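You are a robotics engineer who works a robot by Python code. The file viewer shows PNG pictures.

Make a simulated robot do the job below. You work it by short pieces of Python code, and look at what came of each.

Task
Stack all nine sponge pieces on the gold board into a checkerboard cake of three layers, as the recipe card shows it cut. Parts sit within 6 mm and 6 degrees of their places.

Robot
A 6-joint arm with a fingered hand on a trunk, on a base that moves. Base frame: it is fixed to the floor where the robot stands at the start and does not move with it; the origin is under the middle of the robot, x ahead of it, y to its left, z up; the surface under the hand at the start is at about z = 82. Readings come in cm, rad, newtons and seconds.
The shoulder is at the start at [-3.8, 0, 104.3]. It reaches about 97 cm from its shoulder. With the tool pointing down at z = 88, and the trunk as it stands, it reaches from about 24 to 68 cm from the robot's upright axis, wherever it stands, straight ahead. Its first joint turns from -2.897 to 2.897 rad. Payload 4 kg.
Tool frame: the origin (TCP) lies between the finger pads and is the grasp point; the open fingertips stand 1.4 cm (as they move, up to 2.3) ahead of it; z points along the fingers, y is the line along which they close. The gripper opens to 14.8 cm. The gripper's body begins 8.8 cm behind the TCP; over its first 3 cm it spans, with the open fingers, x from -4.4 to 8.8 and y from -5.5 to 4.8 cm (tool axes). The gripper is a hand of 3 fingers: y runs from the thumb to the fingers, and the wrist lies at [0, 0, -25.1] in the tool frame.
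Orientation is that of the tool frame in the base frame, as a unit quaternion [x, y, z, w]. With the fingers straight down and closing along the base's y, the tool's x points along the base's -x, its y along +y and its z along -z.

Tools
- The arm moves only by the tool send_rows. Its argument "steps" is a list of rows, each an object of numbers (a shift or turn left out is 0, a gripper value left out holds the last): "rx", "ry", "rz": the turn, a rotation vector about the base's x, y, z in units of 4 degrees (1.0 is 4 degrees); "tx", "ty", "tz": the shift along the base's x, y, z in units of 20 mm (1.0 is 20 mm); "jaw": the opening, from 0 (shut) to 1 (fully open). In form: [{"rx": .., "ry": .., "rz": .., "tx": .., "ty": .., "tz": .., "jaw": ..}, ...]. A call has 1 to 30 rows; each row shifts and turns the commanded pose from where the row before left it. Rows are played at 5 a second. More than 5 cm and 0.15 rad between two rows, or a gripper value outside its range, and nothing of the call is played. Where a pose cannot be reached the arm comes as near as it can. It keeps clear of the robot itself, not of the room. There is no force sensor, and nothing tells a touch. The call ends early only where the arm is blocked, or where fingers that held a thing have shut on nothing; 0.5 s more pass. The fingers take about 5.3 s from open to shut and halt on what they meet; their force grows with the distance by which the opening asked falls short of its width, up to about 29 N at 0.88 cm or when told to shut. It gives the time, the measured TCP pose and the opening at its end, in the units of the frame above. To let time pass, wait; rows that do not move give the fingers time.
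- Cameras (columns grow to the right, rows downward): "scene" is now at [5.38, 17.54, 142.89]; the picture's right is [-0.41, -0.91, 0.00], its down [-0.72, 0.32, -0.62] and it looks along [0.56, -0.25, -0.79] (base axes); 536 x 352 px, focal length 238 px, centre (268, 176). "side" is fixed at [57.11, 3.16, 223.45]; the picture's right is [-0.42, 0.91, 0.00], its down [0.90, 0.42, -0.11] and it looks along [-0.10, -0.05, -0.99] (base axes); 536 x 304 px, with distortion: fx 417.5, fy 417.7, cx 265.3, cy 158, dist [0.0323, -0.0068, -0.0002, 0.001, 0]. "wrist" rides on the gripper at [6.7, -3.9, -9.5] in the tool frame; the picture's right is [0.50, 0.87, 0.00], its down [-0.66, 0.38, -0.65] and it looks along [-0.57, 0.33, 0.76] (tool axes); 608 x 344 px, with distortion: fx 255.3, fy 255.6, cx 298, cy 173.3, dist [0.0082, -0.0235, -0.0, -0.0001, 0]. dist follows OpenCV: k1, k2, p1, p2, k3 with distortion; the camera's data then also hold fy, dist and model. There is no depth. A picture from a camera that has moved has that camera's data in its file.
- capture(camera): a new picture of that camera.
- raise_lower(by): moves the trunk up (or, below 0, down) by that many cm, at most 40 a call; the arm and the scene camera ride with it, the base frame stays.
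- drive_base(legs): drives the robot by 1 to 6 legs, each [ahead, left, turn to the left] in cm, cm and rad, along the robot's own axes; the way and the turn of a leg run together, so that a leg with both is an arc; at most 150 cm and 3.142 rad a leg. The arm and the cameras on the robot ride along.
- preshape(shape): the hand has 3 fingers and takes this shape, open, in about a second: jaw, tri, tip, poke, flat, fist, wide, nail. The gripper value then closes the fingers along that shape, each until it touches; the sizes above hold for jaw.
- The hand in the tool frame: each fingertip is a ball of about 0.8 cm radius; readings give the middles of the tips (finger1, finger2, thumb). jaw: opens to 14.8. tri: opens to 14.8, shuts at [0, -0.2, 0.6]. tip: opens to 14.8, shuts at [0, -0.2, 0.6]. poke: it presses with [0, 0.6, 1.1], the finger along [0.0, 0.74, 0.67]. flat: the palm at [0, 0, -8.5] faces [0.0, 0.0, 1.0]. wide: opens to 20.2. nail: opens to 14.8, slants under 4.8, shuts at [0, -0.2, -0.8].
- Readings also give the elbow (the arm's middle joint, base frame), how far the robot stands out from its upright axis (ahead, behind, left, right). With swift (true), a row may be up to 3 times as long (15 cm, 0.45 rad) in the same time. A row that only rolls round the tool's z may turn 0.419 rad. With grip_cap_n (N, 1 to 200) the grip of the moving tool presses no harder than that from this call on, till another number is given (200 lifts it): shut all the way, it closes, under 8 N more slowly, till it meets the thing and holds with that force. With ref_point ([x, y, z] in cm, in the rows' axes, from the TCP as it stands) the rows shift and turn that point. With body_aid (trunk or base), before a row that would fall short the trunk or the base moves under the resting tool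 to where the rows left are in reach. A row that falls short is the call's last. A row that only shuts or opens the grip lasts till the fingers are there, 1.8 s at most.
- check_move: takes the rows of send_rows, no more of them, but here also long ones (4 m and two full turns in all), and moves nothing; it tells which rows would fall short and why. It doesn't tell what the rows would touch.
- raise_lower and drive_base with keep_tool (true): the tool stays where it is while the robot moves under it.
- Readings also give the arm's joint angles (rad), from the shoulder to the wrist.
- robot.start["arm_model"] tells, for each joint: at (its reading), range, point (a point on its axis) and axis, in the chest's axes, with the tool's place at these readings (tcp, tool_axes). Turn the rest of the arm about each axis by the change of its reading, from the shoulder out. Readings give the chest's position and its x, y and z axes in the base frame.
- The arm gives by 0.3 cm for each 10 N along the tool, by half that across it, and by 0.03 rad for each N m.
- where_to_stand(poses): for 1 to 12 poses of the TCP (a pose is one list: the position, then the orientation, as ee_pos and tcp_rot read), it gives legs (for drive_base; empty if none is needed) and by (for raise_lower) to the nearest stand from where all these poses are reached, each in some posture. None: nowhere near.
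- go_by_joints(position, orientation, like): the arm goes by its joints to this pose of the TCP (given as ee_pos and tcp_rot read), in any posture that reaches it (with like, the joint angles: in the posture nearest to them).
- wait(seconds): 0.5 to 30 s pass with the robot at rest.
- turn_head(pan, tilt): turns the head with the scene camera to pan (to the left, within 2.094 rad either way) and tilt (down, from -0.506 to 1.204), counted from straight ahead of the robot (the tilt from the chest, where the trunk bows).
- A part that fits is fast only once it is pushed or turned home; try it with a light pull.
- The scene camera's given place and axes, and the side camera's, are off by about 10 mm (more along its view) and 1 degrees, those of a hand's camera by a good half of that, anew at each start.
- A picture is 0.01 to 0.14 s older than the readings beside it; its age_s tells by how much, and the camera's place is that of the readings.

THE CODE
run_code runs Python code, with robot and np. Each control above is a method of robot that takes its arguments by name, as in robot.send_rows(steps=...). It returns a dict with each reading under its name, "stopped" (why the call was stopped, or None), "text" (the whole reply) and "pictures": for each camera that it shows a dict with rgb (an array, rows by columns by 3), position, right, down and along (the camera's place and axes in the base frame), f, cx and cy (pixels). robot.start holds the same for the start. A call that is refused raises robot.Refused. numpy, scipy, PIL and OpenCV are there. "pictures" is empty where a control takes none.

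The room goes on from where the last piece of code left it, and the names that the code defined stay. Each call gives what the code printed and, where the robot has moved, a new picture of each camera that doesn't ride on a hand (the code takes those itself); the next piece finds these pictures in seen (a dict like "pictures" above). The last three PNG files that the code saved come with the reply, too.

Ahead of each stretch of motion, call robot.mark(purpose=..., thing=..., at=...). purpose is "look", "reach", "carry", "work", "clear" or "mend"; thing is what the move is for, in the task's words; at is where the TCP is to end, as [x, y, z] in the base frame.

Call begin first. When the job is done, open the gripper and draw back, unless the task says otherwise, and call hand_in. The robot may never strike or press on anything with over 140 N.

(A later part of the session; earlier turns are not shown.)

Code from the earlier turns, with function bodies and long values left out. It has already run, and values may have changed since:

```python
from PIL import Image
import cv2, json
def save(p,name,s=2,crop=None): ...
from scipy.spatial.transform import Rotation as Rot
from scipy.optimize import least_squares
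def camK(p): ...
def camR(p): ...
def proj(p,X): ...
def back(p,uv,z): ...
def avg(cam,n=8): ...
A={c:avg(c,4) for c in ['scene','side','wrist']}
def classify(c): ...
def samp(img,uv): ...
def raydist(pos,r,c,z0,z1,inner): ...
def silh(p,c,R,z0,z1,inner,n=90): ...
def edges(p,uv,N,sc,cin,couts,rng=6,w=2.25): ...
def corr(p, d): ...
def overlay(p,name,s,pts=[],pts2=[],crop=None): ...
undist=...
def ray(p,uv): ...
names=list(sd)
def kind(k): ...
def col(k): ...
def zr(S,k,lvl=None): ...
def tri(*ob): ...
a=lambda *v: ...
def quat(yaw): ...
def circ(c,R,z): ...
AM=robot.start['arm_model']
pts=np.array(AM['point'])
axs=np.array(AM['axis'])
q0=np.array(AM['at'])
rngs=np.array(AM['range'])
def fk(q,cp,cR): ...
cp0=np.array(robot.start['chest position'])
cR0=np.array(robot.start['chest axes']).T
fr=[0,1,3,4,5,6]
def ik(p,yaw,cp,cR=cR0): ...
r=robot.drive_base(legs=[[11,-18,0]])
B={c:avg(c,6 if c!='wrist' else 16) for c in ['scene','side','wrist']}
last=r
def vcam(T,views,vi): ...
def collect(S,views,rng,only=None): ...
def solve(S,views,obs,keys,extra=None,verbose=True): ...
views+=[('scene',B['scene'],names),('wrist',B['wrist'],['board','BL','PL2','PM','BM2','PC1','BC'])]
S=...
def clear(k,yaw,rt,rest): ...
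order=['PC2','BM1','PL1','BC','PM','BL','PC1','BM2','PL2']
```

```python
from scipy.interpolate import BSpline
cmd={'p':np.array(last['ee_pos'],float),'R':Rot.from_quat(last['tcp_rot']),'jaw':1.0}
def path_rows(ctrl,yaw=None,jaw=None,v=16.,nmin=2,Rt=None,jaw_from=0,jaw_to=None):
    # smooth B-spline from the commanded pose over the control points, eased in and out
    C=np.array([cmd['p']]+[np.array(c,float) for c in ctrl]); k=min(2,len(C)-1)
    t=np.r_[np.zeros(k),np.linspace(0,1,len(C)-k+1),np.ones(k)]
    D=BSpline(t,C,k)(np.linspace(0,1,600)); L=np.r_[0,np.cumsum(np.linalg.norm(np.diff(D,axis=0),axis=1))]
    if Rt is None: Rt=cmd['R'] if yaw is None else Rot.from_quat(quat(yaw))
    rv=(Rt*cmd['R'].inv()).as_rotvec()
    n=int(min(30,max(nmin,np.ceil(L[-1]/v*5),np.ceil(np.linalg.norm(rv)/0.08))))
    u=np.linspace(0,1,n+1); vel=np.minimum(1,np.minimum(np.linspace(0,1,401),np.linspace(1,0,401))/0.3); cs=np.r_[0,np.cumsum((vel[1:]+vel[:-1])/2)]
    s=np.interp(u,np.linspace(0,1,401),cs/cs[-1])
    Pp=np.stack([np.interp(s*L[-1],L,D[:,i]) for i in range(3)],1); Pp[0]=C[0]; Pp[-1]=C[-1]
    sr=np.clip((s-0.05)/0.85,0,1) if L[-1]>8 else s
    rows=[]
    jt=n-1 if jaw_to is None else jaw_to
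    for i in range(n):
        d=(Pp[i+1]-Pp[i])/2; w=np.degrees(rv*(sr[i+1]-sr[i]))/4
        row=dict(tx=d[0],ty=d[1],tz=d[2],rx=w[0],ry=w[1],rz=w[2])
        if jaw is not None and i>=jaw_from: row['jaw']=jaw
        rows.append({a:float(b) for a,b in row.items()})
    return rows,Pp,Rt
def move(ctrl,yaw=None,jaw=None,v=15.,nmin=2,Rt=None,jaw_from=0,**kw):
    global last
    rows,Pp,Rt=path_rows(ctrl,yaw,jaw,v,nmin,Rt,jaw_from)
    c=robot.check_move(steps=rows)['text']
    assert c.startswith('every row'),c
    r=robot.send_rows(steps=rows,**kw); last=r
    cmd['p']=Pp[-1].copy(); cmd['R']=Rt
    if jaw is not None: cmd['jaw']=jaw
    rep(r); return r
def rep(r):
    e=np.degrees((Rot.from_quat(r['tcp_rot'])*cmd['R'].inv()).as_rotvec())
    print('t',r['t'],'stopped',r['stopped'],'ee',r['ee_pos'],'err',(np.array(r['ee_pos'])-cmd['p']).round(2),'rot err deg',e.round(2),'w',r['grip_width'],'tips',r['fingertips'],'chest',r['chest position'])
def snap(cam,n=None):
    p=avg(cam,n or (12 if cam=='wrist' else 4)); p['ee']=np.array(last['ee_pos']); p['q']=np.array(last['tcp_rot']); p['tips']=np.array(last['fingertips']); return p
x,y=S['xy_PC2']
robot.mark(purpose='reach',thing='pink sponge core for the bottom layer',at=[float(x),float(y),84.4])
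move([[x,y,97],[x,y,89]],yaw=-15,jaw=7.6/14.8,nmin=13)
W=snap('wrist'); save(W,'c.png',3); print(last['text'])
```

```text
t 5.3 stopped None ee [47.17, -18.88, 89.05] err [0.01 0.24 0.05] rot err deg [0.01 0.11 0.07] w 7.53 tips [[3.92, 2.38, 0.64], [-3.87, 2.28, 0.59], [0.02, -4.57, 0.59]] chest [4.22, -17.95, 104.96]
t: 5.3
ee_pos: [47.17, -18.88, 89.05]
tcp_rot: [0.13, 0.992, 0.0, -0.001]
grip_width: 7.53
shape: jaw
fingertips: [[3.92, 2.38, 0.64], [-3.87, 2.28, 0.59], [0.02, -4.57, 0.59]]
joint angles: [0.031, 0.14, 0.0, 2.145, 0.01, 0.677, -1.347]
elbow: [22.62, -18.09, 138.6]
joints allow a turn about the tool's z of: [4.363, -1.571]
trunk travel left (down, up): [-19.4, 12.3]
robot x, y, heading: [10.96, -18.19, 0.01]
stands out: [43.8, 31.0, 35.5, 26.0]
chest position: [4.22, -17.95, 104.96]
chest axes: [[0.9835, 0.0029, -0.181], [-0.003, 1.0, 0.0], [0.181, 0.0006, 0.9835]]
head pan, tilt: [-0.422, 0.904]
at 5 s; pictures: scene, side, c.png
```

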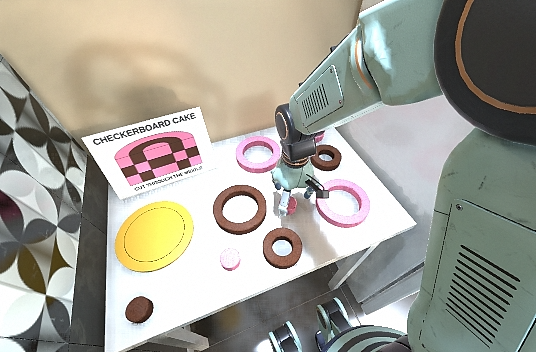

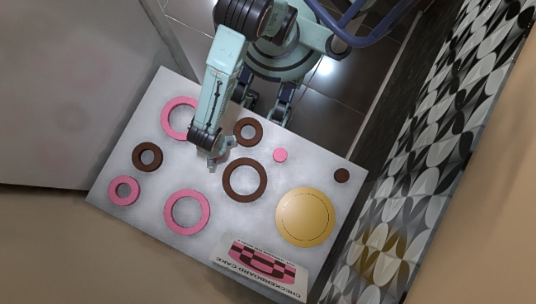

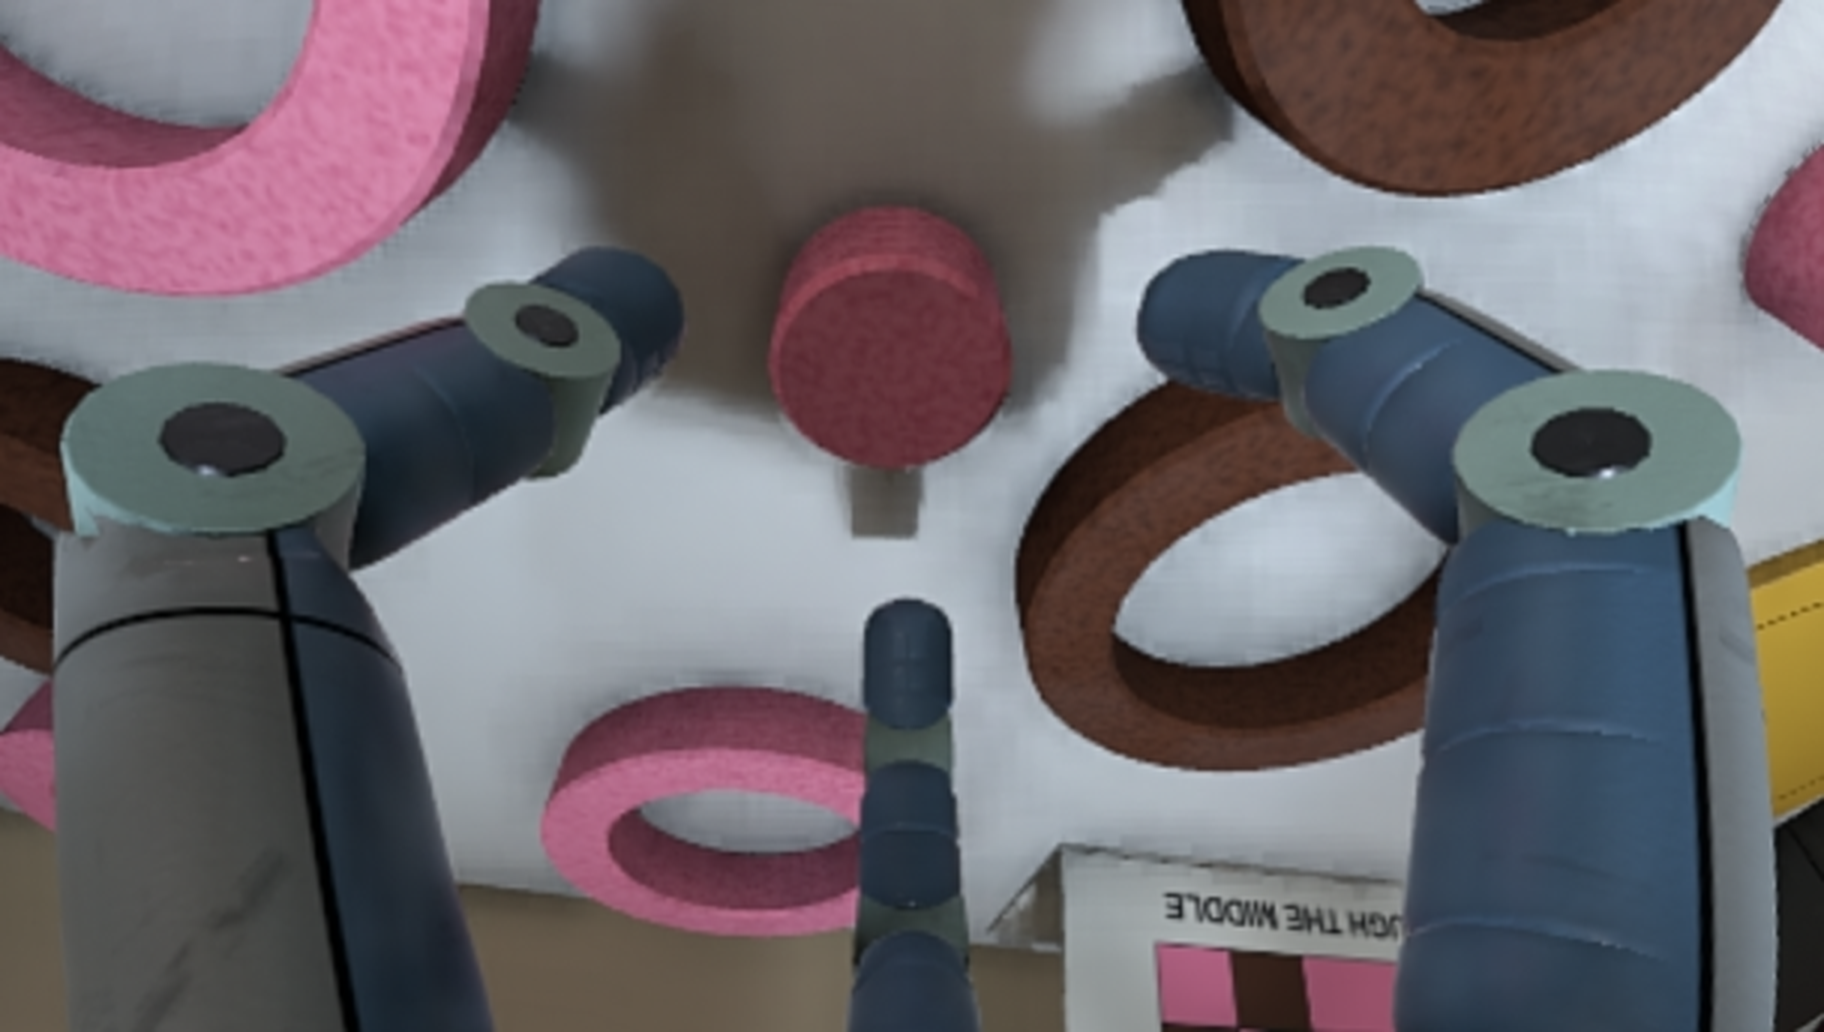

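```python
S.update(ct=0.2,cb=0.2,cit=0.02,cib=0.02)
def prof_(T,k,z0,z1,inner):
    if k=='board': R=T['RoB']; return np.array([z0,z1]),np.array([R,R])
    if inner:
        R=T['Ri'+kind(k)]; return np.array([z0,z1]),np.array([R,R])
    R=T['Ro'+kind(k)]; return np.array([z0,z0+T['cb'],z1-T['ct'],z1]),np.array([R-T['cb'],R,R,R-T['ct']])
def sdist(pos,r,c,zs,rs,inner):
    P_=pos[:2]+r[:,None,:2]*((zs[None,:]-pos[2])/r[:,2:3])[:,:,None]-c
    d=np.linalg.norm(P_,axis=2)-rs
    if inner: return d.max(1)
    m=len(zs)//2; a=P_[:,m-1]; e=P_[:,m]-a; t=np.clip(-(a*e).sum(1)/((e*e).sum(1)+1e-12),0,1)
    return np.minimum(d.min(1),np.linalg.norm(a+e*t[:,None],axis=1)-rs[m])
def silh2(p,c,zs,rs,inner,n=90):
    th=np.linspace(0,2*np.pi,n,endpoint=False); n1=np.c_[np.cos(th),np.sin(th)]
    X=np.concatenate([np.c_[c+R*n1,np.full(n,z)] for z,R in zip(zs,rs)]); nn=np.tile(n1,(len(zs),1))
    r=X-p['position']; cc=r@camR(p).T
    ok=(cc[:,2]>0.5)&(np.hypot(cc[:,0],cc[:,1])<1.5*cc[:,2])&(np.abs(sdist(p['position'],r,c,zs,rs,inner))<1e-4)
    X=X[ok]; nn=nn[ok]
    if len(X)==0: return np.zeros((0,2)),np.zeros((0,2)),np.zeros(0)
    uv=proj(p,X); t=proj(p,X+0.01*np.c_[-nn[:,1],nn[:,0],0*nn[:,0]])-uv
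    o=(proj(p,X+0.01*np.c_[nn,0*nn[:,0]])-uv)*(-1 if inner else 1)
    N=np.c_[t[:,1],-t[:,0]]; N/=np.linalg.norm(N,axis=1)[:,None]
    s=(N*o).sum(1); N*=np.sign(s)[:,None]
    H,W_=p['rgb'].shape[:2]; ok=(uv[:,0]>4)&(uv[:,0]<W_-4)&(uv[:,1]>4)&(uv[:,1]<H-4)
    return uv[ok],N[ok],np.abs(s[ok])*100
def classify(c):
    c=np.asarray(c,float); R,G,B=c[...,0],c[...,1],c[...,2]
    out=np.zeros(R.shape,int); mx=c.max(-1); mn=c.min(-1)
    out[(mx>50)&(R-B<0.24*mx)&(B-R<0.17*mx)&(G-R<0.09*mx)&(G-B<0.12*mx)&(R-G<0.16*mx)&(2*G-R-B<0.08*mx)]=4
    out[(R-G>0.10*R)&(B>G+0.03*R)&(R>45)]=1
    out[(R>1.25*G)&(B<=G+0.03*R)&(R<200)&(G-B<0.9*(R-G)+2)]=2
    out[(R>G*0.97)&(G-B>0.16*R)&(G-B>1.0*(R-G))&(R>45)]=3
    return out
def inn(k): return [0,1] if kind(k) in 'LM' else [0]
def collect(S,views,rng,only=None):
    obs=[]
    for vi,(cam,p,ks) in enumerate(views):
        if only is not None and vi not in only: continue
        q=vcam(S,views,vi)
        for k in ks:
            for inner in inn(k):
                zs,rs=prof_(S,k,*zr(S,k),inner)
                uv,N,sc=silh2(q,S['xy_'+k],zs,rs,inner,n=int(rs[1]*(10 if cam!='wrist' else 20)))
                if len(uv)==0: continue
                e,s=edges(q,uv,N,sc,col(k),[4],rng,w=2.25 if cam!='wrist' else 2.5)
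                if len(e): obs.append((vi,k,inner,e,undist(p,e),s))
    return obs
def solve(S,views,obs,keys,extra=None,verbose=True):
    sizes=[np.size(S[k]) for k in keys]
    def un(x):
        T=dict(S); i=0
        for k,n in zip(keys,sizes): T[k]=x[i:i+n].copy() if n>1 else x[i]; i+=n
        return T
    def f(x,parts=False):
        T=un(x); qs=[vcam(T,views,i) for i in range(len(views))]; Rs=[camR(q) for q in qs]; res=[]
        for vi,k,inner,e,n,s in obs:
            d=sdist(qs[vi]['position'],n@Rs[vi],T['xy_'+k],*prof_(T,k,*zr(T,k),inner),inner)*s
            res.append((d-T['b_'+views[vi][0]]*(-1 if inner else 1))/0.5)
        if parts: return res
        res=[np.sign(r)*np.sqrt(np.log1p(r*r)) for r in res]
        for cam,m in (('scene',1),('side',1),('wrist',.55)):
            res.append(T['cam_'+cam]/(m*np.array([.7,.7,1.2,.012,.012,.012]))); res.append([T['b_'+cam]/0.2])
        for k in T:
            if k[:2]=='v_': res.append(T[k]/np.array([.05,.05,.05,.002,.002,.002])/(2 if views[int(k[2:])][0]=='scene' else 1))
        res.append([(T['zt']-82)/0.5])
        if extra: res+=extra(T)
        return np.concatenate(res)
    x0=np.concatenate([np.atleast_1d(S[k]) for k in keys]).astype(float)
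    o=least_squares(f,x0,x_scale='jac',max_nfev=15,ftol=1e-5)
    sd_=np.sqrt(np.diag(np.linalg.pinv(o.jac.T@o.jac)))
    T=un(o.x); E=un(sd_)
    if verbose:
        for k in keys: print(k,np.round(T[k],3),'+-',np.round(E[k],3) if k[:2]!='v_' else '')
        parts=f(o.x,True)
        for vi in range(len(views)):
            rr=[r for r,ob in zip(parts,obs) if ob[0]==vi]
            if rr: rr=np.concatenate(rr)*0.5; print(vi,views[vi][0],len(rr),'mad px',np.median(abs(rr)).round(3))
    return T
S.pop('cit');S.pop('cib')
def addview(cam,p,ks):
    views.append((cam,p,ks)); S['v_%d'%(len(views)-1)]=np.zeros(6)
addview('wrist',W,['PC2','PL1','BM1','BL','PL2','PC1','BM2'])
for it,rng in enumerate([5,2]):
    obs=collect(S,views,rng); S=solve(S,views,obs,list(S),verbose=it==1)
def ballpts(q,p):
    out=[]
    for t in p['tips']:
        X=p['ee']+Rot.from_quat(p['q']).apply(t); d=X-q['position']; d/=np.linalg.norm(d)
        u=np.cross(d,[0,0,1]); u/=np.linalg.norm(u); v=np.cross(d,u); th=np.linspace(0,6.28,50)
        out.append(proj(q,X+0.8*(np.outer(np.cos(th),u)+np.outer(np.sin(th),v))))
    return out
def showview(vi,name='c.png',s=3,crop=None):
    cam,p,ks=views[vi]; q=vcam(S,views,vi)
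    overlay(p,name,s,[silh2(q,S['xy_'+k],*prof_(S,k,*zr(S,k),i),i)[0] for k in ks for i in inn(k)]+(ballpts(corr(p,S['cam_'+cam]),p) if p.get('tips') is not None else []),[o[3] for o in obs if o[0]==vi],crop)
showview(5)
print(Rot.from_quat(W['q']).inv().apply(W['position']-W['ee']))
```

```text
zt 82.308 +- 0.331
h 2.632 +- 0.019
hb 0.634 +- 0.035
RoL 7.462 +- 0.018
RiL 5.12 +- 0.013
RoM 4.952 +- 0.014
RiM 2.588 +- 0.015
RoC 2.441 +- 0.008
RoB 9.994 +- 0.025
cam_scene [-0.94  -0.122  1.02  -0.005 -0.003 -0.004] +- [0.237 0.264 0.314 0.003 0.003 0.003]
cam_side [-0.462 -0.336  1.409  0.004  0.008 -0.004] +- [0.413 0.46  0.403 0.003 0.003 0.003]
cam_wrist [ 0.     0.017  0.003 -0.009  0.008 -0.001] +- [0.235 0.252 0.313 0.001 0.002 0.002]
b_scene -0.096 +- 0.024
b_side -0.027 +- 0.028
b_wrist -0.115 +- 0.053
xy_PL1 [ 41.765 -33.742] +- [0.252 0.243]
xy_BM1 [ 36.6   -12.098] +- [0.24  0.233]
xy_PC1 [39.072  0.793] +- [0.245 0.24 ]
xy_PC2 [ 47.186 -18.933] +- [0.252 0.247]
xy_BM2 [ 58.503 -38.736] +- [0.275 0.272]
xy_PM [ 71.557 -40.497] +- [0.295 0.295]
xy_PL2 [ 69.015 -18.825] +- [0.28  0.283]
xy_BL [51.608 -6.226] +- [0.256 0.255]
xy_BC [36.523 22.206] +- [0.257 0.251]
xy_board [54.01  16.963] +- [0.27  0.269]
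v_0 [-0.009  0.009  0.008  0.     0.     0.   ] +- 
v_2 [-0.046  0.037 -0.018 -0.002  0.     0.   ] +- 
v_3 [-0.01  -0.011 -0.001 -0.001 -0.001 -0.001] +- 
v_4 [ 0.056 -0.034  0.016  0.001 -0.     0.001] +- 
ct 0.098 +- 0.015
cb 0.12 +- 0.015
v_5 [-0.01  -0.003  0.002  0.     0.001 -0.001] +- 
0 scene 604 mad px 0.134
1 side 727 mad px 0.138
2 wrist 469 mad px 0.105
3 scene 637 mad px 0.135
4 wrist 620 mad px 0.127
5 wrist 452 mad px 0.17
[ 6.86524069 -4.09481985 -9.34534754]
at 5 s; pictures: c.png
```

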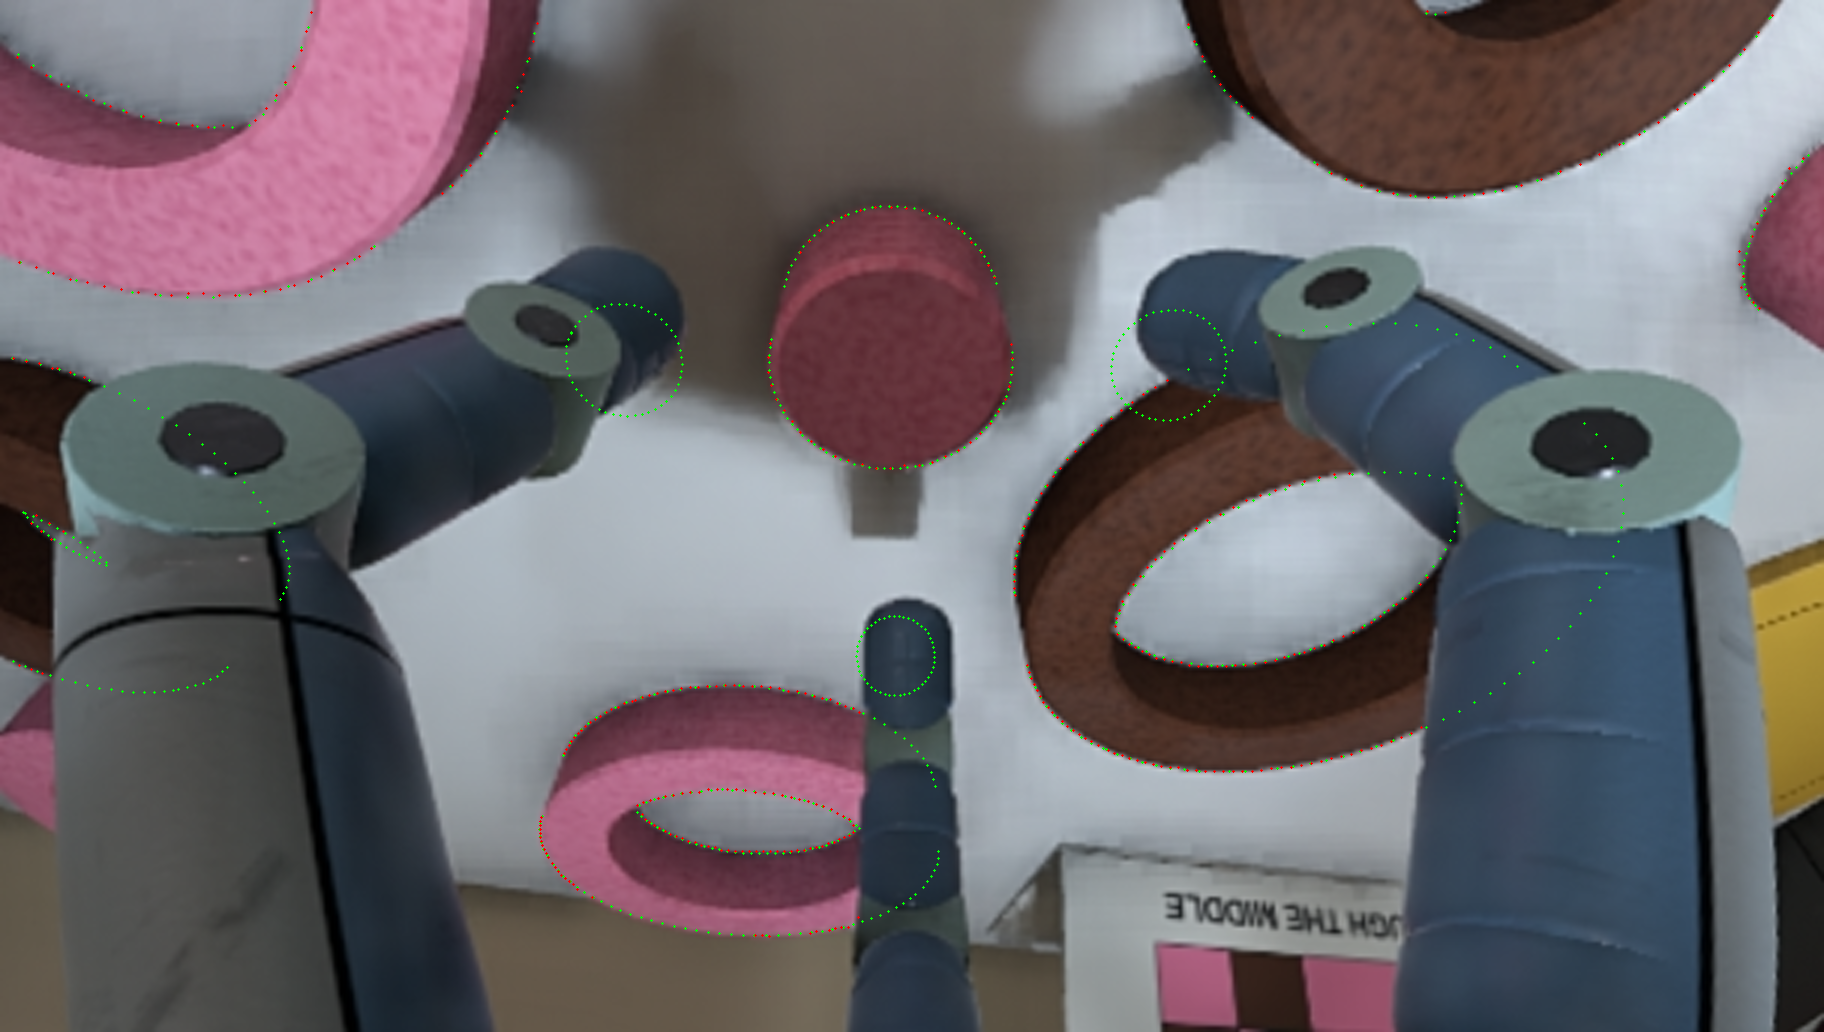

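```python
for c in A: A[c].update(ee=np.array(robot.start['ee_pos']),q=np.array(robot.start['tcp_rot']),tips=np.array(robot.start['fingertips']))
for c in B: B[c].update(ee=np.array([49.09,-6.88,106.93]),q=np.array([-0.002,1,0,0]),tips=np.array(robot.start['fingertips']))
C_={c:snap(c) for c in ['scene','side']}
def tipsheet(L,name):
    rows=[]
    for cam,p in L:
        q=corr(p,S['cam_'+cam]); row=[]
        for b in ballpts(q,p):
            c=b.mean(0); hw=12 if cam!='wrist' else 36; s=288//(2*hw)
            x0,y0=int(c[0])-hw,int(c[1])-hw
            im=np.array(Image.fromarray(p['rgb']).crop((x0,y0,x0+2*hw,y0+2*hw)).resize((288,288),Image.BICUBIC))
            for u in b: cv2.circle(im,(int((u[0]-x0)*s),int((u[1]-y0)*s)),1,(255,0,0),-1)
            row.append(im); print(cam,c.round(1),x0,y0,s)
        rows.append(np.vstack(row))
    Image.fromarray(np.hstack(rows)).save(name)
TL=[('scene',A['scene']),('scene',B['scene']),('side',A['side']),('scene',C_['scene']),('wrist',A['wrist']),('wrist',W)]
tipsheet(TL,'a.png')
```

```text
scene [228.6 194.7] 216 182 12
scene [207.4 143.6] 195 131 12
scene [273.6 148.7] 261 136 12
scene [228.9 194.3] 216 182 12
scene [207.6 143.3] 195 131 12
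scene [273.8 148.3] 261 136 12
side [341.5 141.3] 329 129 12
side [320.8 187.4] 308 175 12
side [291.3 145.6] 279 133 12
scene [282.5 210. ] 270 197 12
scene [277.6 185.6] 265 173 12
scene [305. 194.] 293 181 12
wrist [471.6  77.2] 435 41 4
wrist [294.6 251.2] 258 215 4
wrist [112.2  78.3] 76 42 4
wrist [389.1 122. ] 353 86 4
wrist [298.3 218.6] 262 182 4
wrist [207.9 120. ] 171 84 4
at 5 s; pictures: a.png
```

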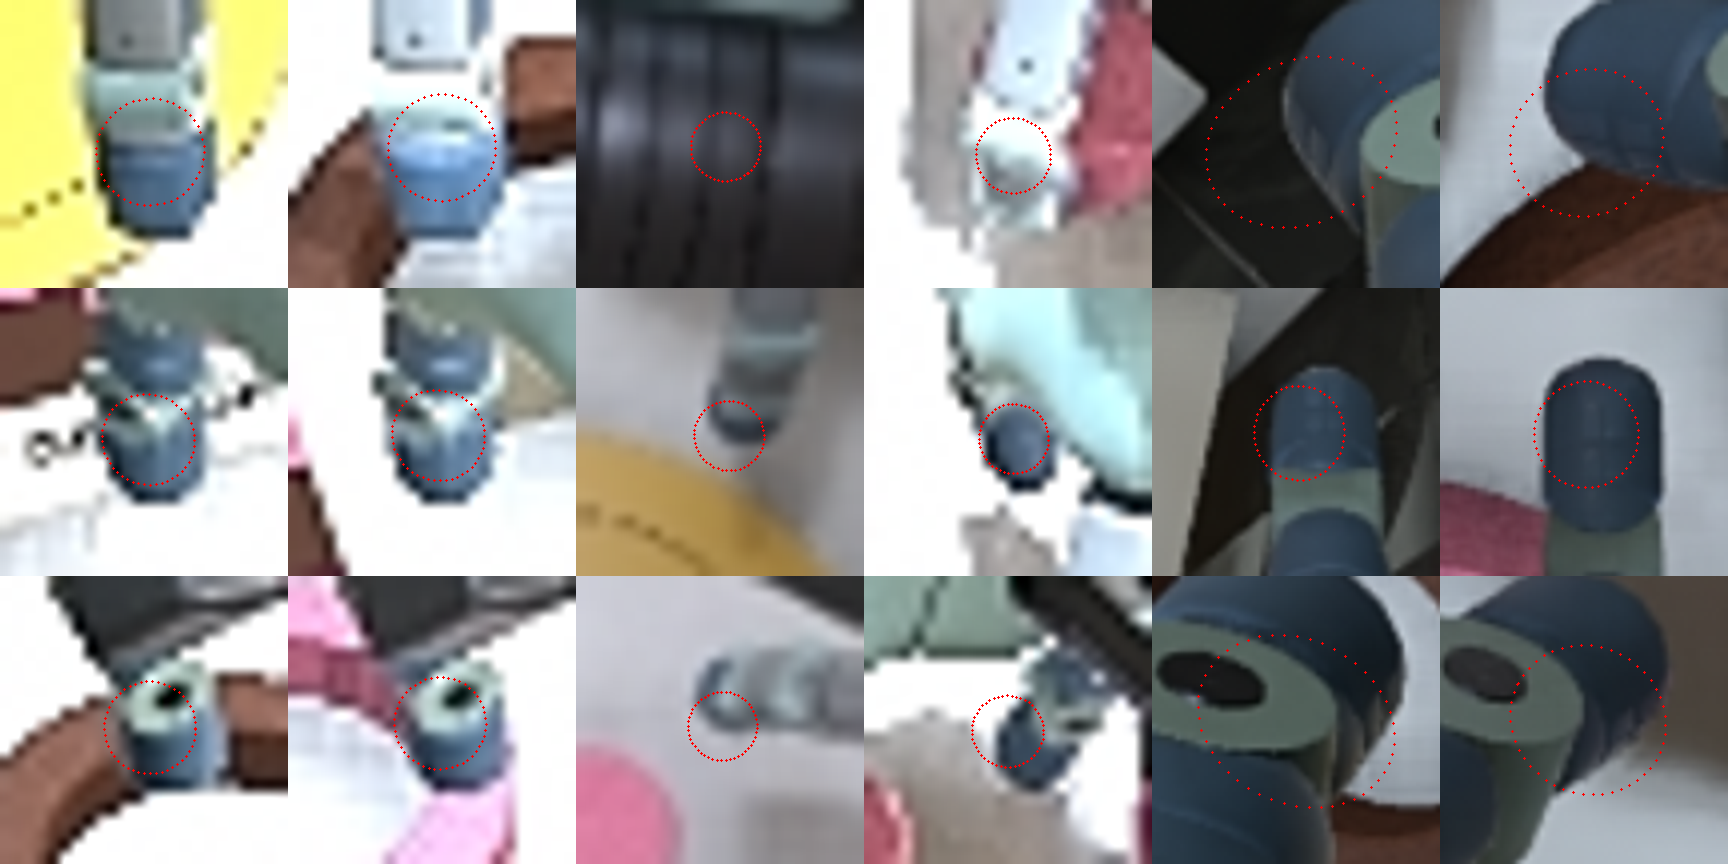

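```python
tipobs=[(0,0,(216+155/12,182+178/12),.8),(0,1,(195+157/12,131+(455-288)/12),.8),(0,2,(261+173/12,136+(742-576)/12),.8),
(3,0,(216+(448-288)/12,182+178/12),.8),(3,1,(195+(445-288)/12,131+(455-288)/12),.8),(3,2,(261+(458-288)/12,136+(742-576)/12),.8),
(1,1,(308+(744-576)/12,175+(412-288)/12),.5),(1,2,(279+(731-576)/12,133+(695-576)/12),.5),
(2,1,(258+(1323-1152)/4,215+(418-288)/4),2),(5,1,(908/3,644/3),2),(5,0,(1205/3,319/3),2.5),(5,2,(615/3,315/3),2.5),
(2,0,(435+(1385-1152)/4,41+88/4),5),(2,2,(76+(1302-1152)/4,42+(660-576)/4),5)]
def extra(T):
    res=[]
    for vi,j,uv,s in tipobs:
        p=views[vi][1]; X=p['ee']+Rot.from_quat(p['q']).apply(p['tips'][j])
        q=vcam(T,views,vi) if views[vi][0]!='wrist' else corr(p,T['cam_wrist'])
        res.append((proj(q,X)[0]-uv)/s)
    return res
S=solve(S,views,obs,list(S),extra); print(np.round(extra(S),1).tolist())
tipsheet(TL,'a.png')
```

```text
zt 82.06 +- 0.094
h 2.639 +- 0.019
hb 0.613 +- 0.034
RoL 7.477 +- 0.015
RiL 5.128 +- 0.011
RoM 4.96 +- 0.013
RiM 2.592 +- 0.014
RoC 2.446 +- 0.008
RoB 10.013 +- 0.022
cam_scene [-1.236 -0.477  1.517 -0.004 -0.003 -0.004] +- [0.115 0.099 0.135 0.003 0.003 0.003]
cam_side [-0.504  0.06   1.362  0.002  0.006 -0.004] +- [0.331 0.359 0.228 0.003 0.002 0.002]
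cam_wrist [-0.281  0.416  0.601 -0.009  0.008 -0.001] +- [0.046 0.047 0.085 0.001 0.002 0.002]
b_scene -0.099 +- 0.024
b_side -0.029 +- 0.028
b_wrist -0.132 +- 0.053
xy_PL1 [ 42.505 -33.797] +- [0.088 0.074]
xy_BM1 [ 37.323 -12.112] +- [0.063 0.05 ]
xy_PC1 [39.799  0.811] +- [0.06  0.048]
xy_PC2 [ 47.931 -18.958] +- [0.071 0.055]
xy_BM2 [ 59.275 -38.802] +- [0.104 0.09 ]
xy_PM [ 72.362 -40.572] +- [0.119 0.105]
xy_PL2 [ 69.801 -18.843] +- [0.092 0.076]
xy_BL [52.356 -6.223] +- [0.066 0.049]
xy_BC [37.246 22.246] +- [0.075 0.067]
xy_board [54.76 17.  ] +- [0.077 0.063]
v_0 [-0.019  0.021  0.007  0.     0.     0.   ] +- 
v_2 [-0.07   0.015 -0.033 -0.001 -0.    -0.   ] +- 
v_3 [-0.006 -0.03   0.003 -0.001 -0.001 -0.001] +- 
v_4 [-0.005 -0.048 -0.017  0.001 -0.     0.001] +- 
ct 0.097 +- 0.015
cb 0.119 +- 0.015
v_5 [ 0.05  -0.012  0.022 -0.     0.001 -0.001] +- 
0 scene 604 mad px 0.135
1 side 727 mad px 0.137
2 wrist 469 mad px 0.106
3 scene 637 mad px 0.136
4 wrist 620 mad px 0.127
5 wrist 452 mad px 0.169
[[1.0, 0.2], [0.1, 0.2], [-0.5, 0.4], [1.1, -0.3], [0.6, -0.3], [0.3, -0.1], [-0.6, -0.6], [0.6, 0.7], [-0.9, 0.3], [0.4, -0.4], [-0.2, 1.4], [2.2, 1.2], [-0.8, -0.4], [-0.8, -0.1]]
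scene [229.8 197. ] 217 184 12
scene [208.2 145.1] 196 133 12
scene [275.1 150.2] 263 138 12
scene [230.1 196.6] 218 184 12
scene [208.4 144.7] 196 132 12
scene [275.3 149.8] 263 137 12
side [342.5 139. ] 330 127 12
side [321.7 185.1] 309 173 12
side [292.2 143.3] 280 131 12
scene [283.8 211.8] 271 199 12
scene [278.7 187. ] 266 175 12
scene [306.4 195.6] 294 183 12
wrist [489.6  61.2] 453 25 4
wrist [298.7 248.2] 262 212 4
wrist [108.6  61.8] 72 25 4
wrist [401.1 109.9] 365 73 4
wrist [303.3 213.8] 267 177 4
wrist [209.8 107.5] 173 71 4
at 5 s; pictures: a.png
```

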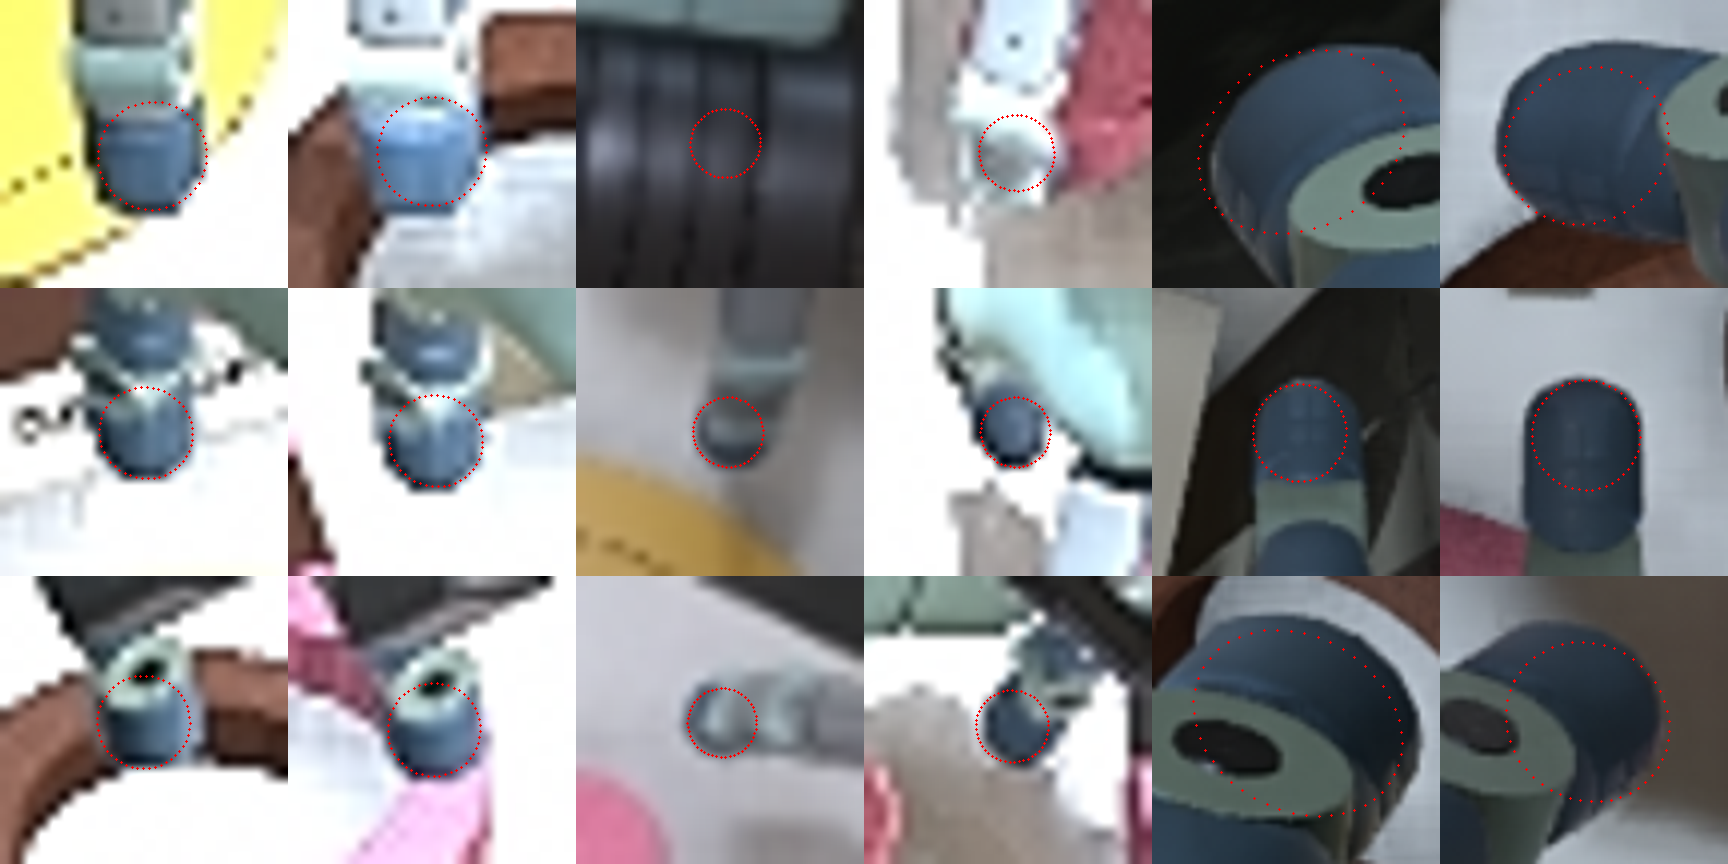

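```python
def err(): return np.array(last['ee_pos'])-cmd['p']
def grip(jaw,cap=None,n=1):
    global last
    kw={} if cap is None else {'grip_cap_n':cap}
    last=robot.send_rows(steps=[{'jaw':float(jaw)}]*n,**kw); cmd['jaw']=jaw; rep(last)
ZG=84.05
tgt=np.r_[S['xy_PC2'],ZG]
robot.mark(purpose='reach',thing='pink sponge core for the bottom layer',at=tgt.tolist())
move([tgt-err()],v=6)
W1=snap('wrist'); save(W1,'a.png',2)
grip(0,6)
W2=snap('wrist'); save(W2,'b.png',2)
```

```text
t 6.7 stopped None ee [47.95, -19.25, 83.85] err [ 0.03 -0.05 -0.15] rot err deg [0.01 0.11 0.07] w 7.53 tips [[3.92, 2.38, 0.64], [-3.87, 2.28, 0.59], [0.02, -4.57, 0.59]] chest [4.23, -17.96, 104.96]
t 8.5 stopped None ee [47.95, -19.25, 83.85] err [ 0.03 -0.05 -0.15] rot err deg [0.01 0.11 0.07] w 4.56 tips [[2.65, 1.42, 0.59], [-2.63, 1.5, 0.63], [-0.03, -2.84, 0.4]] chest [4.23, -17.96, 104.96]
at 9 s; pictures: scene, side, a.png, b.png
```

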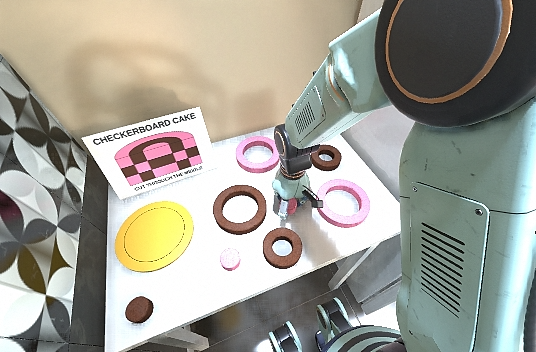

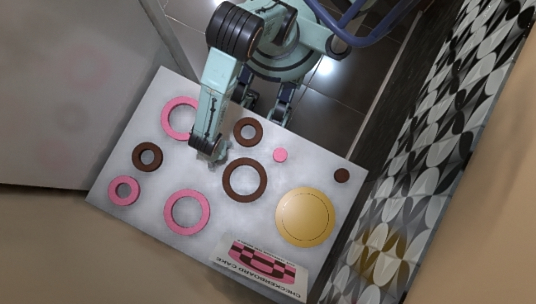

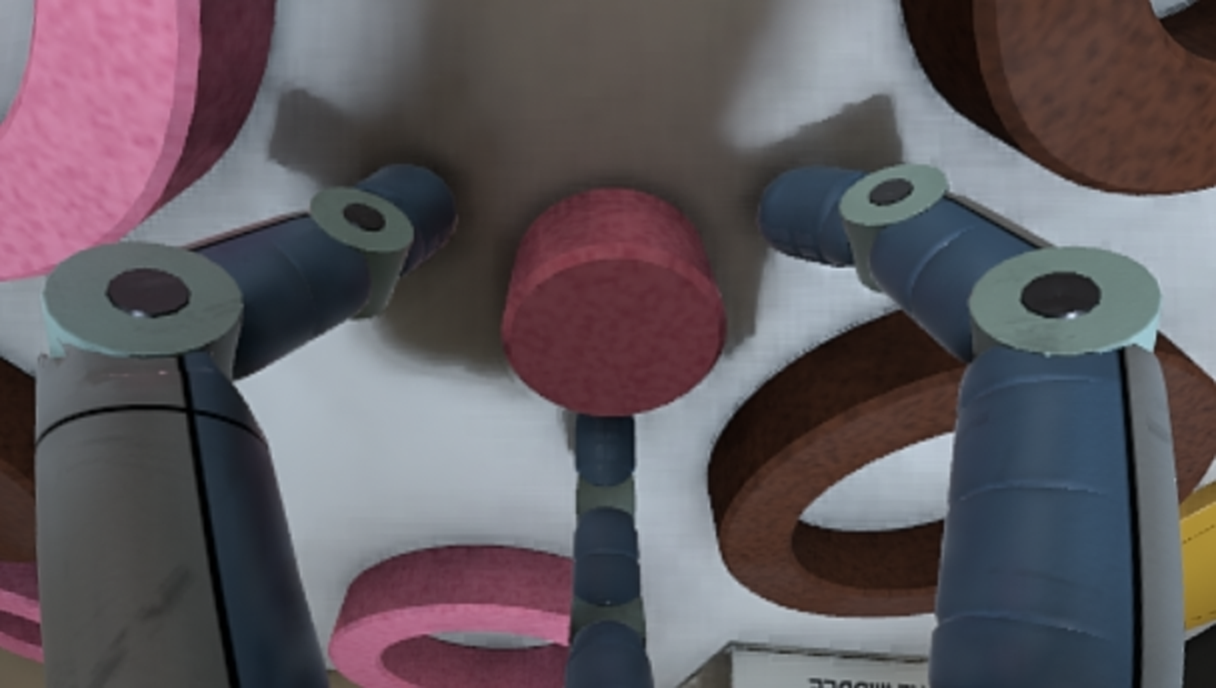

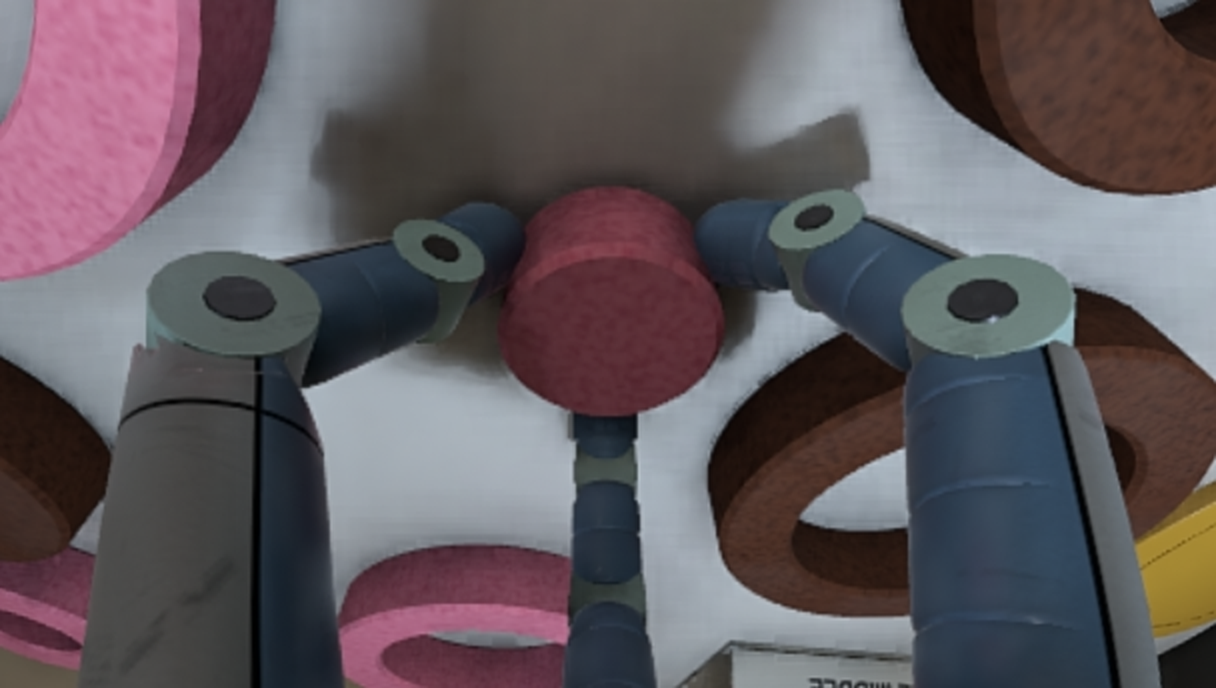

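```python
for p in (A['wrist'],B['wrist'],W,W1,W2):
    Rq=Rot.from_quat(p['q']); print(Rq.inv().apply(p['position']-p['ee']).round(3), np.degrees((Rq.inv()*Rot.from_matrix(camR(p).T)).as_rotvec()).round(2))
def cam_in_tool(L):
    ts=[];Rs=[]
    for p in L:
        q=corr(p,S['cam_wrist']); Rq=Rot.from_quat(p['q']); ts.append(Rq.inv().apply(q['position']-p['ee'])); Rs.append((Rq.inv()*Rot.from_matrix(camR(q).T)).as_quat())
    return np.mean(ts,0),Rot.from_quat(Rs).mean()
CT,CR=cam_in_tool([A['wrist'],B['wrist'],W,W1]); print(CT)
def tool_of(q):
    Rt=Rot.from_matrix(camR(q).T)*CR.inv(); return q['position']-Rt.apply(CT),Rt
def rob(r): return np.sign(r)*np.sqrt(np.log1p(r*r))
def localize(p,ks,cam='wrist',sp=0.15,sr=0.002,verbose=True):
    d=np.zeros(6)
    for rng in (6,2.5):
        q=corr(p,S['cam_'+cam]+d); ob=[]
        for k in ks:
            for inner in inn(k):
                zs,rs=prof_(S,k,*zr(S,k),inner)
                uv,N,sc=silh2(q,S['xy_'+k],zs,rs,inner,n=int(rs[1]*20))
                if len(uv)==0: continue
                e,s=edges(q,uv,N,sc,col(k),[4],rng,w=2.5)
                if len(e): ob.append((k,zs,rs,inner,undist(p,e),s,e))
        def f(d):
            q=corr(p,S['cam_'+cam]+d); R=camR(q)
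            return np.concatenate([rob((sdist(q['position'],n@R,S['xy_'+k],zs,rs,inner)*s-S['b_'+cam]*(-1 if inner else 1))/0.5) for k,zs,rs,inner,n,s,e in ob]+[d[:3]/sp,d[3:]/sr])
        o=least_squares(f,d,x_scale='jac'); d=o.x
    q=corr(p,S['cam_'+cam]+d); q['edges']=[o_[-1] for o_ in ob]
    if cam=='wrist':
        q['tcp'],q['Rt']=tool_of(q)
        if verbose: print('seen tcp',q['tcp'].round(2),'minus reading',(q['tcp']-p['ee']).round(2),'rot',np.degrees((q['Rt']*Rot.from_quat(p['q']).inv()).as_rotvec()).round(2),'n',len(o.fun),'mad',(np.median(abs(o.fun))*.5).round(2))
    return q
def in_frame(q,c,R):
    z=dict(q); z['position']=R.inv().apply(q['position']-c); M=R.inv().apply(camR(q)); z['right'],z['down'],z['along']=M; return z
def fit_piece(q,k,c0,sxy=0.5,sz=0.1,st=0.02,rngs=(10,5,2.5),cam='wrist',verbose=True,inners=None):
    # c0: middle of the piece's underside
    x=np.zeros(5); others=[i for i in range(5) if i!=col(k)]; z2=np.zeros(2)
    fr_=lambda x:in_frame(q,c0+x[:3],Rot.from_rotvec([x[3],x[4],0]))
    for rng in rngs:
        z=fr_(x); ob=[]; mod=[]
        for inner in (inn(k) if inners is None else inners):
            zs,rs=prof_(S,k,0,S['h'],inner)
            uv,N,sc=silh2(z,z2,zs,rs,inner,n=int(rs[1]*(36 if cam=='wrist' else 12)))
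            if len(uv)==0: continue
            mod.append(uv); e,s=edges(z,uv,N,sc,col(k),others,rng,w=2.5 if cam=='wrist' else 2.0)
            if len(e): ob.append((zs,rs,inner,undist(q,e),s,e))
        def f(x):
            z=fr_(x); R=camR(z)
            return np.concatenate([rob((sdist(z['position'],n@R,z2,zs,rs,inner)*s-S['b_'+cam]*(-1 if inner else 1))/0.5) for zs,rs,inner,n,s,e in ob]+[x/np.array([sxy,sxy,sz,st,st])])
        o=least_squares(f,x,x_scale='jac'); x=o.x
    e_=np.sqrt(np.diag(np.linalg.pinv(o.jac.T@o.jac)))
    if verbose: print(k,'at',(c0+x[:3]).round(2),'tilt',np.degrees(x[3:]).round(1),'sd',e_[:3].round(2),'n',len(o.fun),'mad',(np.median(abs(o.fun))*.5).round(2))
    return {'c':c0+x[:3],'tilt':x[3:],'mod':mod,'edges':[o_[-1] for o_ in ob]}
rest=[k for k in names if k!='PC2']
for p in (W,W1,W2):
    q=localize(p,rest); F=fit_piece(q,'PC2',np.r_[S['xy_PC2'],S['zt']],sz=0.03,st=0.005)
    print('  in tool',q['Rt'].inv().apply(F['c']-q['tcp']).round(2))
def circum(t):
    t=np.array(t)[:,:2]; M=np.c_[2*t,np.ones(3)]; s=np.linalg.solve(M,(t*t).sum(1)); return s[:2].round(2),np.sqrt(s[2]+s[0]**2+s[1]**2).round(2)
print(circum(last['fingertips']))
overlay(W2,'b.png',3,F['mod'],F['edges']+q['edges'])
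```

```text
[ 6.939 -3.89  -9.386] [-37.01 -21.38  57.35]
[ 6.825 -3.813 -9.43 ] [-36.99 -21.26  57.37]
[ 6.865 -4.095 -9.345] [-37.01 -21.39  57.38]
[ 6.801 -3.871 -9.356] [-36.96 -21.37  57.3 ]
[ 6.813 -3.864 -9.356] [-36.98 -21.41  57.3 ]
[ 6.10426184 -3.8070654  -9.19652129]
seen tcp [ 47.11 -18.99  89.  ] minus reading [-0.06 -0.11 -0.05] rot [ 0.03 -0.03  0.04] n 425 mad 0.17
PC2 at [ 47.93 -18.96  82.05] tilt [ 0. -0.] sd [0.01 0.01 0.02] n 92 mad 0.15
  in tool [-0.79  0.24  6.94]
seen tcp [ 47.86 -19.22  83.89] minus reading [-0.09  0.03  0.04] rot [-0.06 -0.07  0.04] n 273 mad 0.2
PC2 at [ 47.94 -18.96  82.06] tilt [-0.1 -0.1] sd [0.01 0.01 0.01] n 87 mad 0.13
  in tool [-0.01  0.27  1.82]
seen tcp [ 47.86 -19.22  83.89] minus reading [-0.09  0.03  0.04] rot [-0.06 -0.11  0.03] n 295 mad 0.21
PC2 at [ 47.91 -19.03  82.1 ] tilt [-0.1 -0.1] sd [0.01 0.01 0.01] n 87 mad 0.17
  in tool [0.01 0.19 1.79]
(array([-0.01,  0.12]), np.float64(2.96))
at 9 s; pictures: b.png
```

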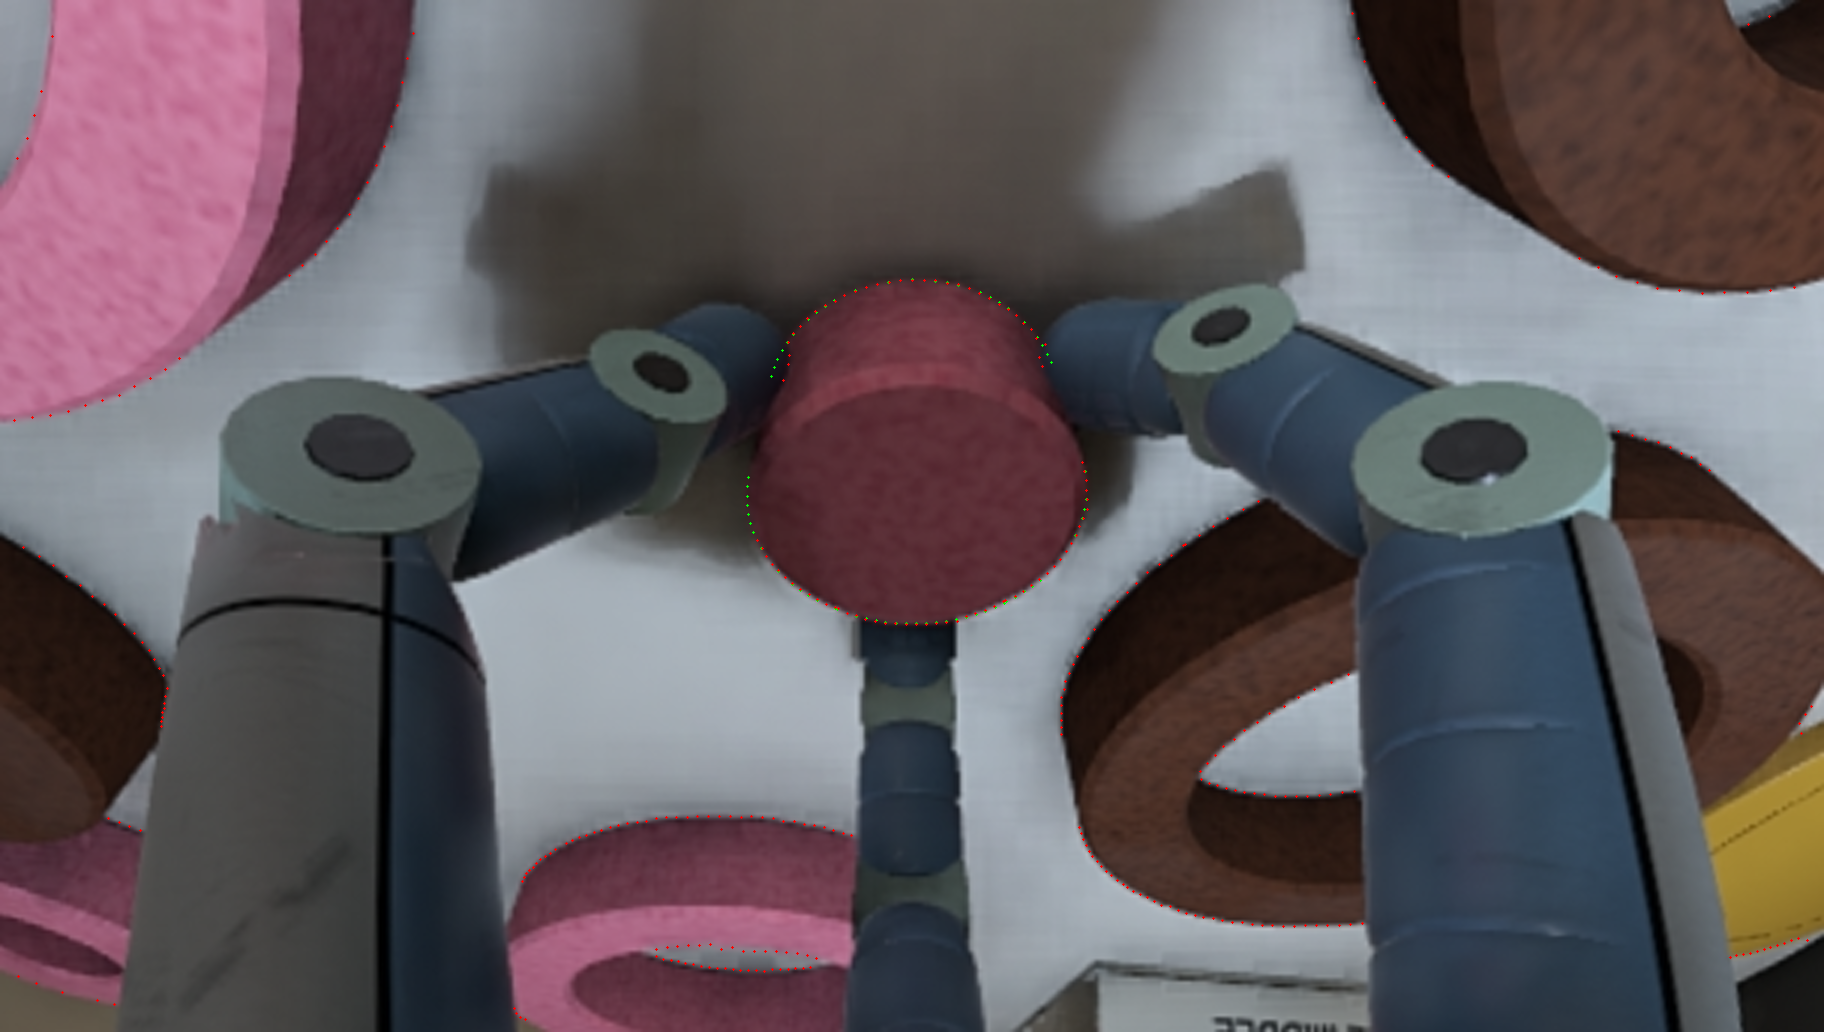

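```python
held=np.array([0.01,0.19,1.8])
def place_tcp(level,held,yaw=0,c=None):
    c=S['xy_board'] if c is None else c
    return np.r_[c,S['zt']+S['hb']+level*S['h']]-Rot.from_quat(quat(yaw)).apply(held)
tg=place_tcp(0,held)
robot.mark(purpose='carry',thing='pink sponge core, bottom layer',at=tg.tolist())
p=cmd['p']
move([[p[0],p[1],87],[p[0],p[1],91],[tg[0],tg[1],91],tg+[0,0,1.5]],yaw=0,v=14)
W=snap('wrist'); q=localize(W,rest); F=fit_piece(q,'PC2',q['tcp']+q['Rt'].apply(held),sz=0.1,st=0.02)
print('  in tool',q['Rt'].inv().apply(F['c']-q['tcp']).round(2), 'cmd',cmd['p'])
overlay(W,'b.png',3,F['mod'],F['edges']+q['edges'])
```

```text
t 12.1 stopped None ee [54.77, 16.92, 86.08] err [0.   0.11 0.11] rot err deg [-0.11 -0.11 -0.11] w 4.54 tips [[2.65, 1.42, 0.59], [-2.63, 1.5, 0.63], [0.01, -2.99, 0.5]] chest [4.23, -17.95, 104.96]
seen tcp [54.61 16.82 86.08] minus reading [-0.16 -0.1  -0.  ] rot [ 0.13  0.2  -0.15] n 108 mad 0.09
PC2 at [54.64 17.   84.26] tilt [ 0.5 -1.4] sd [0.02 0.01 0.01] n 93 mad 0.16
  in tool [-0.04  0.18  1.81] cmd [54.76975249 16.8101292  85.97282427]
at 12 s; pictures: scene, side, b.png
```

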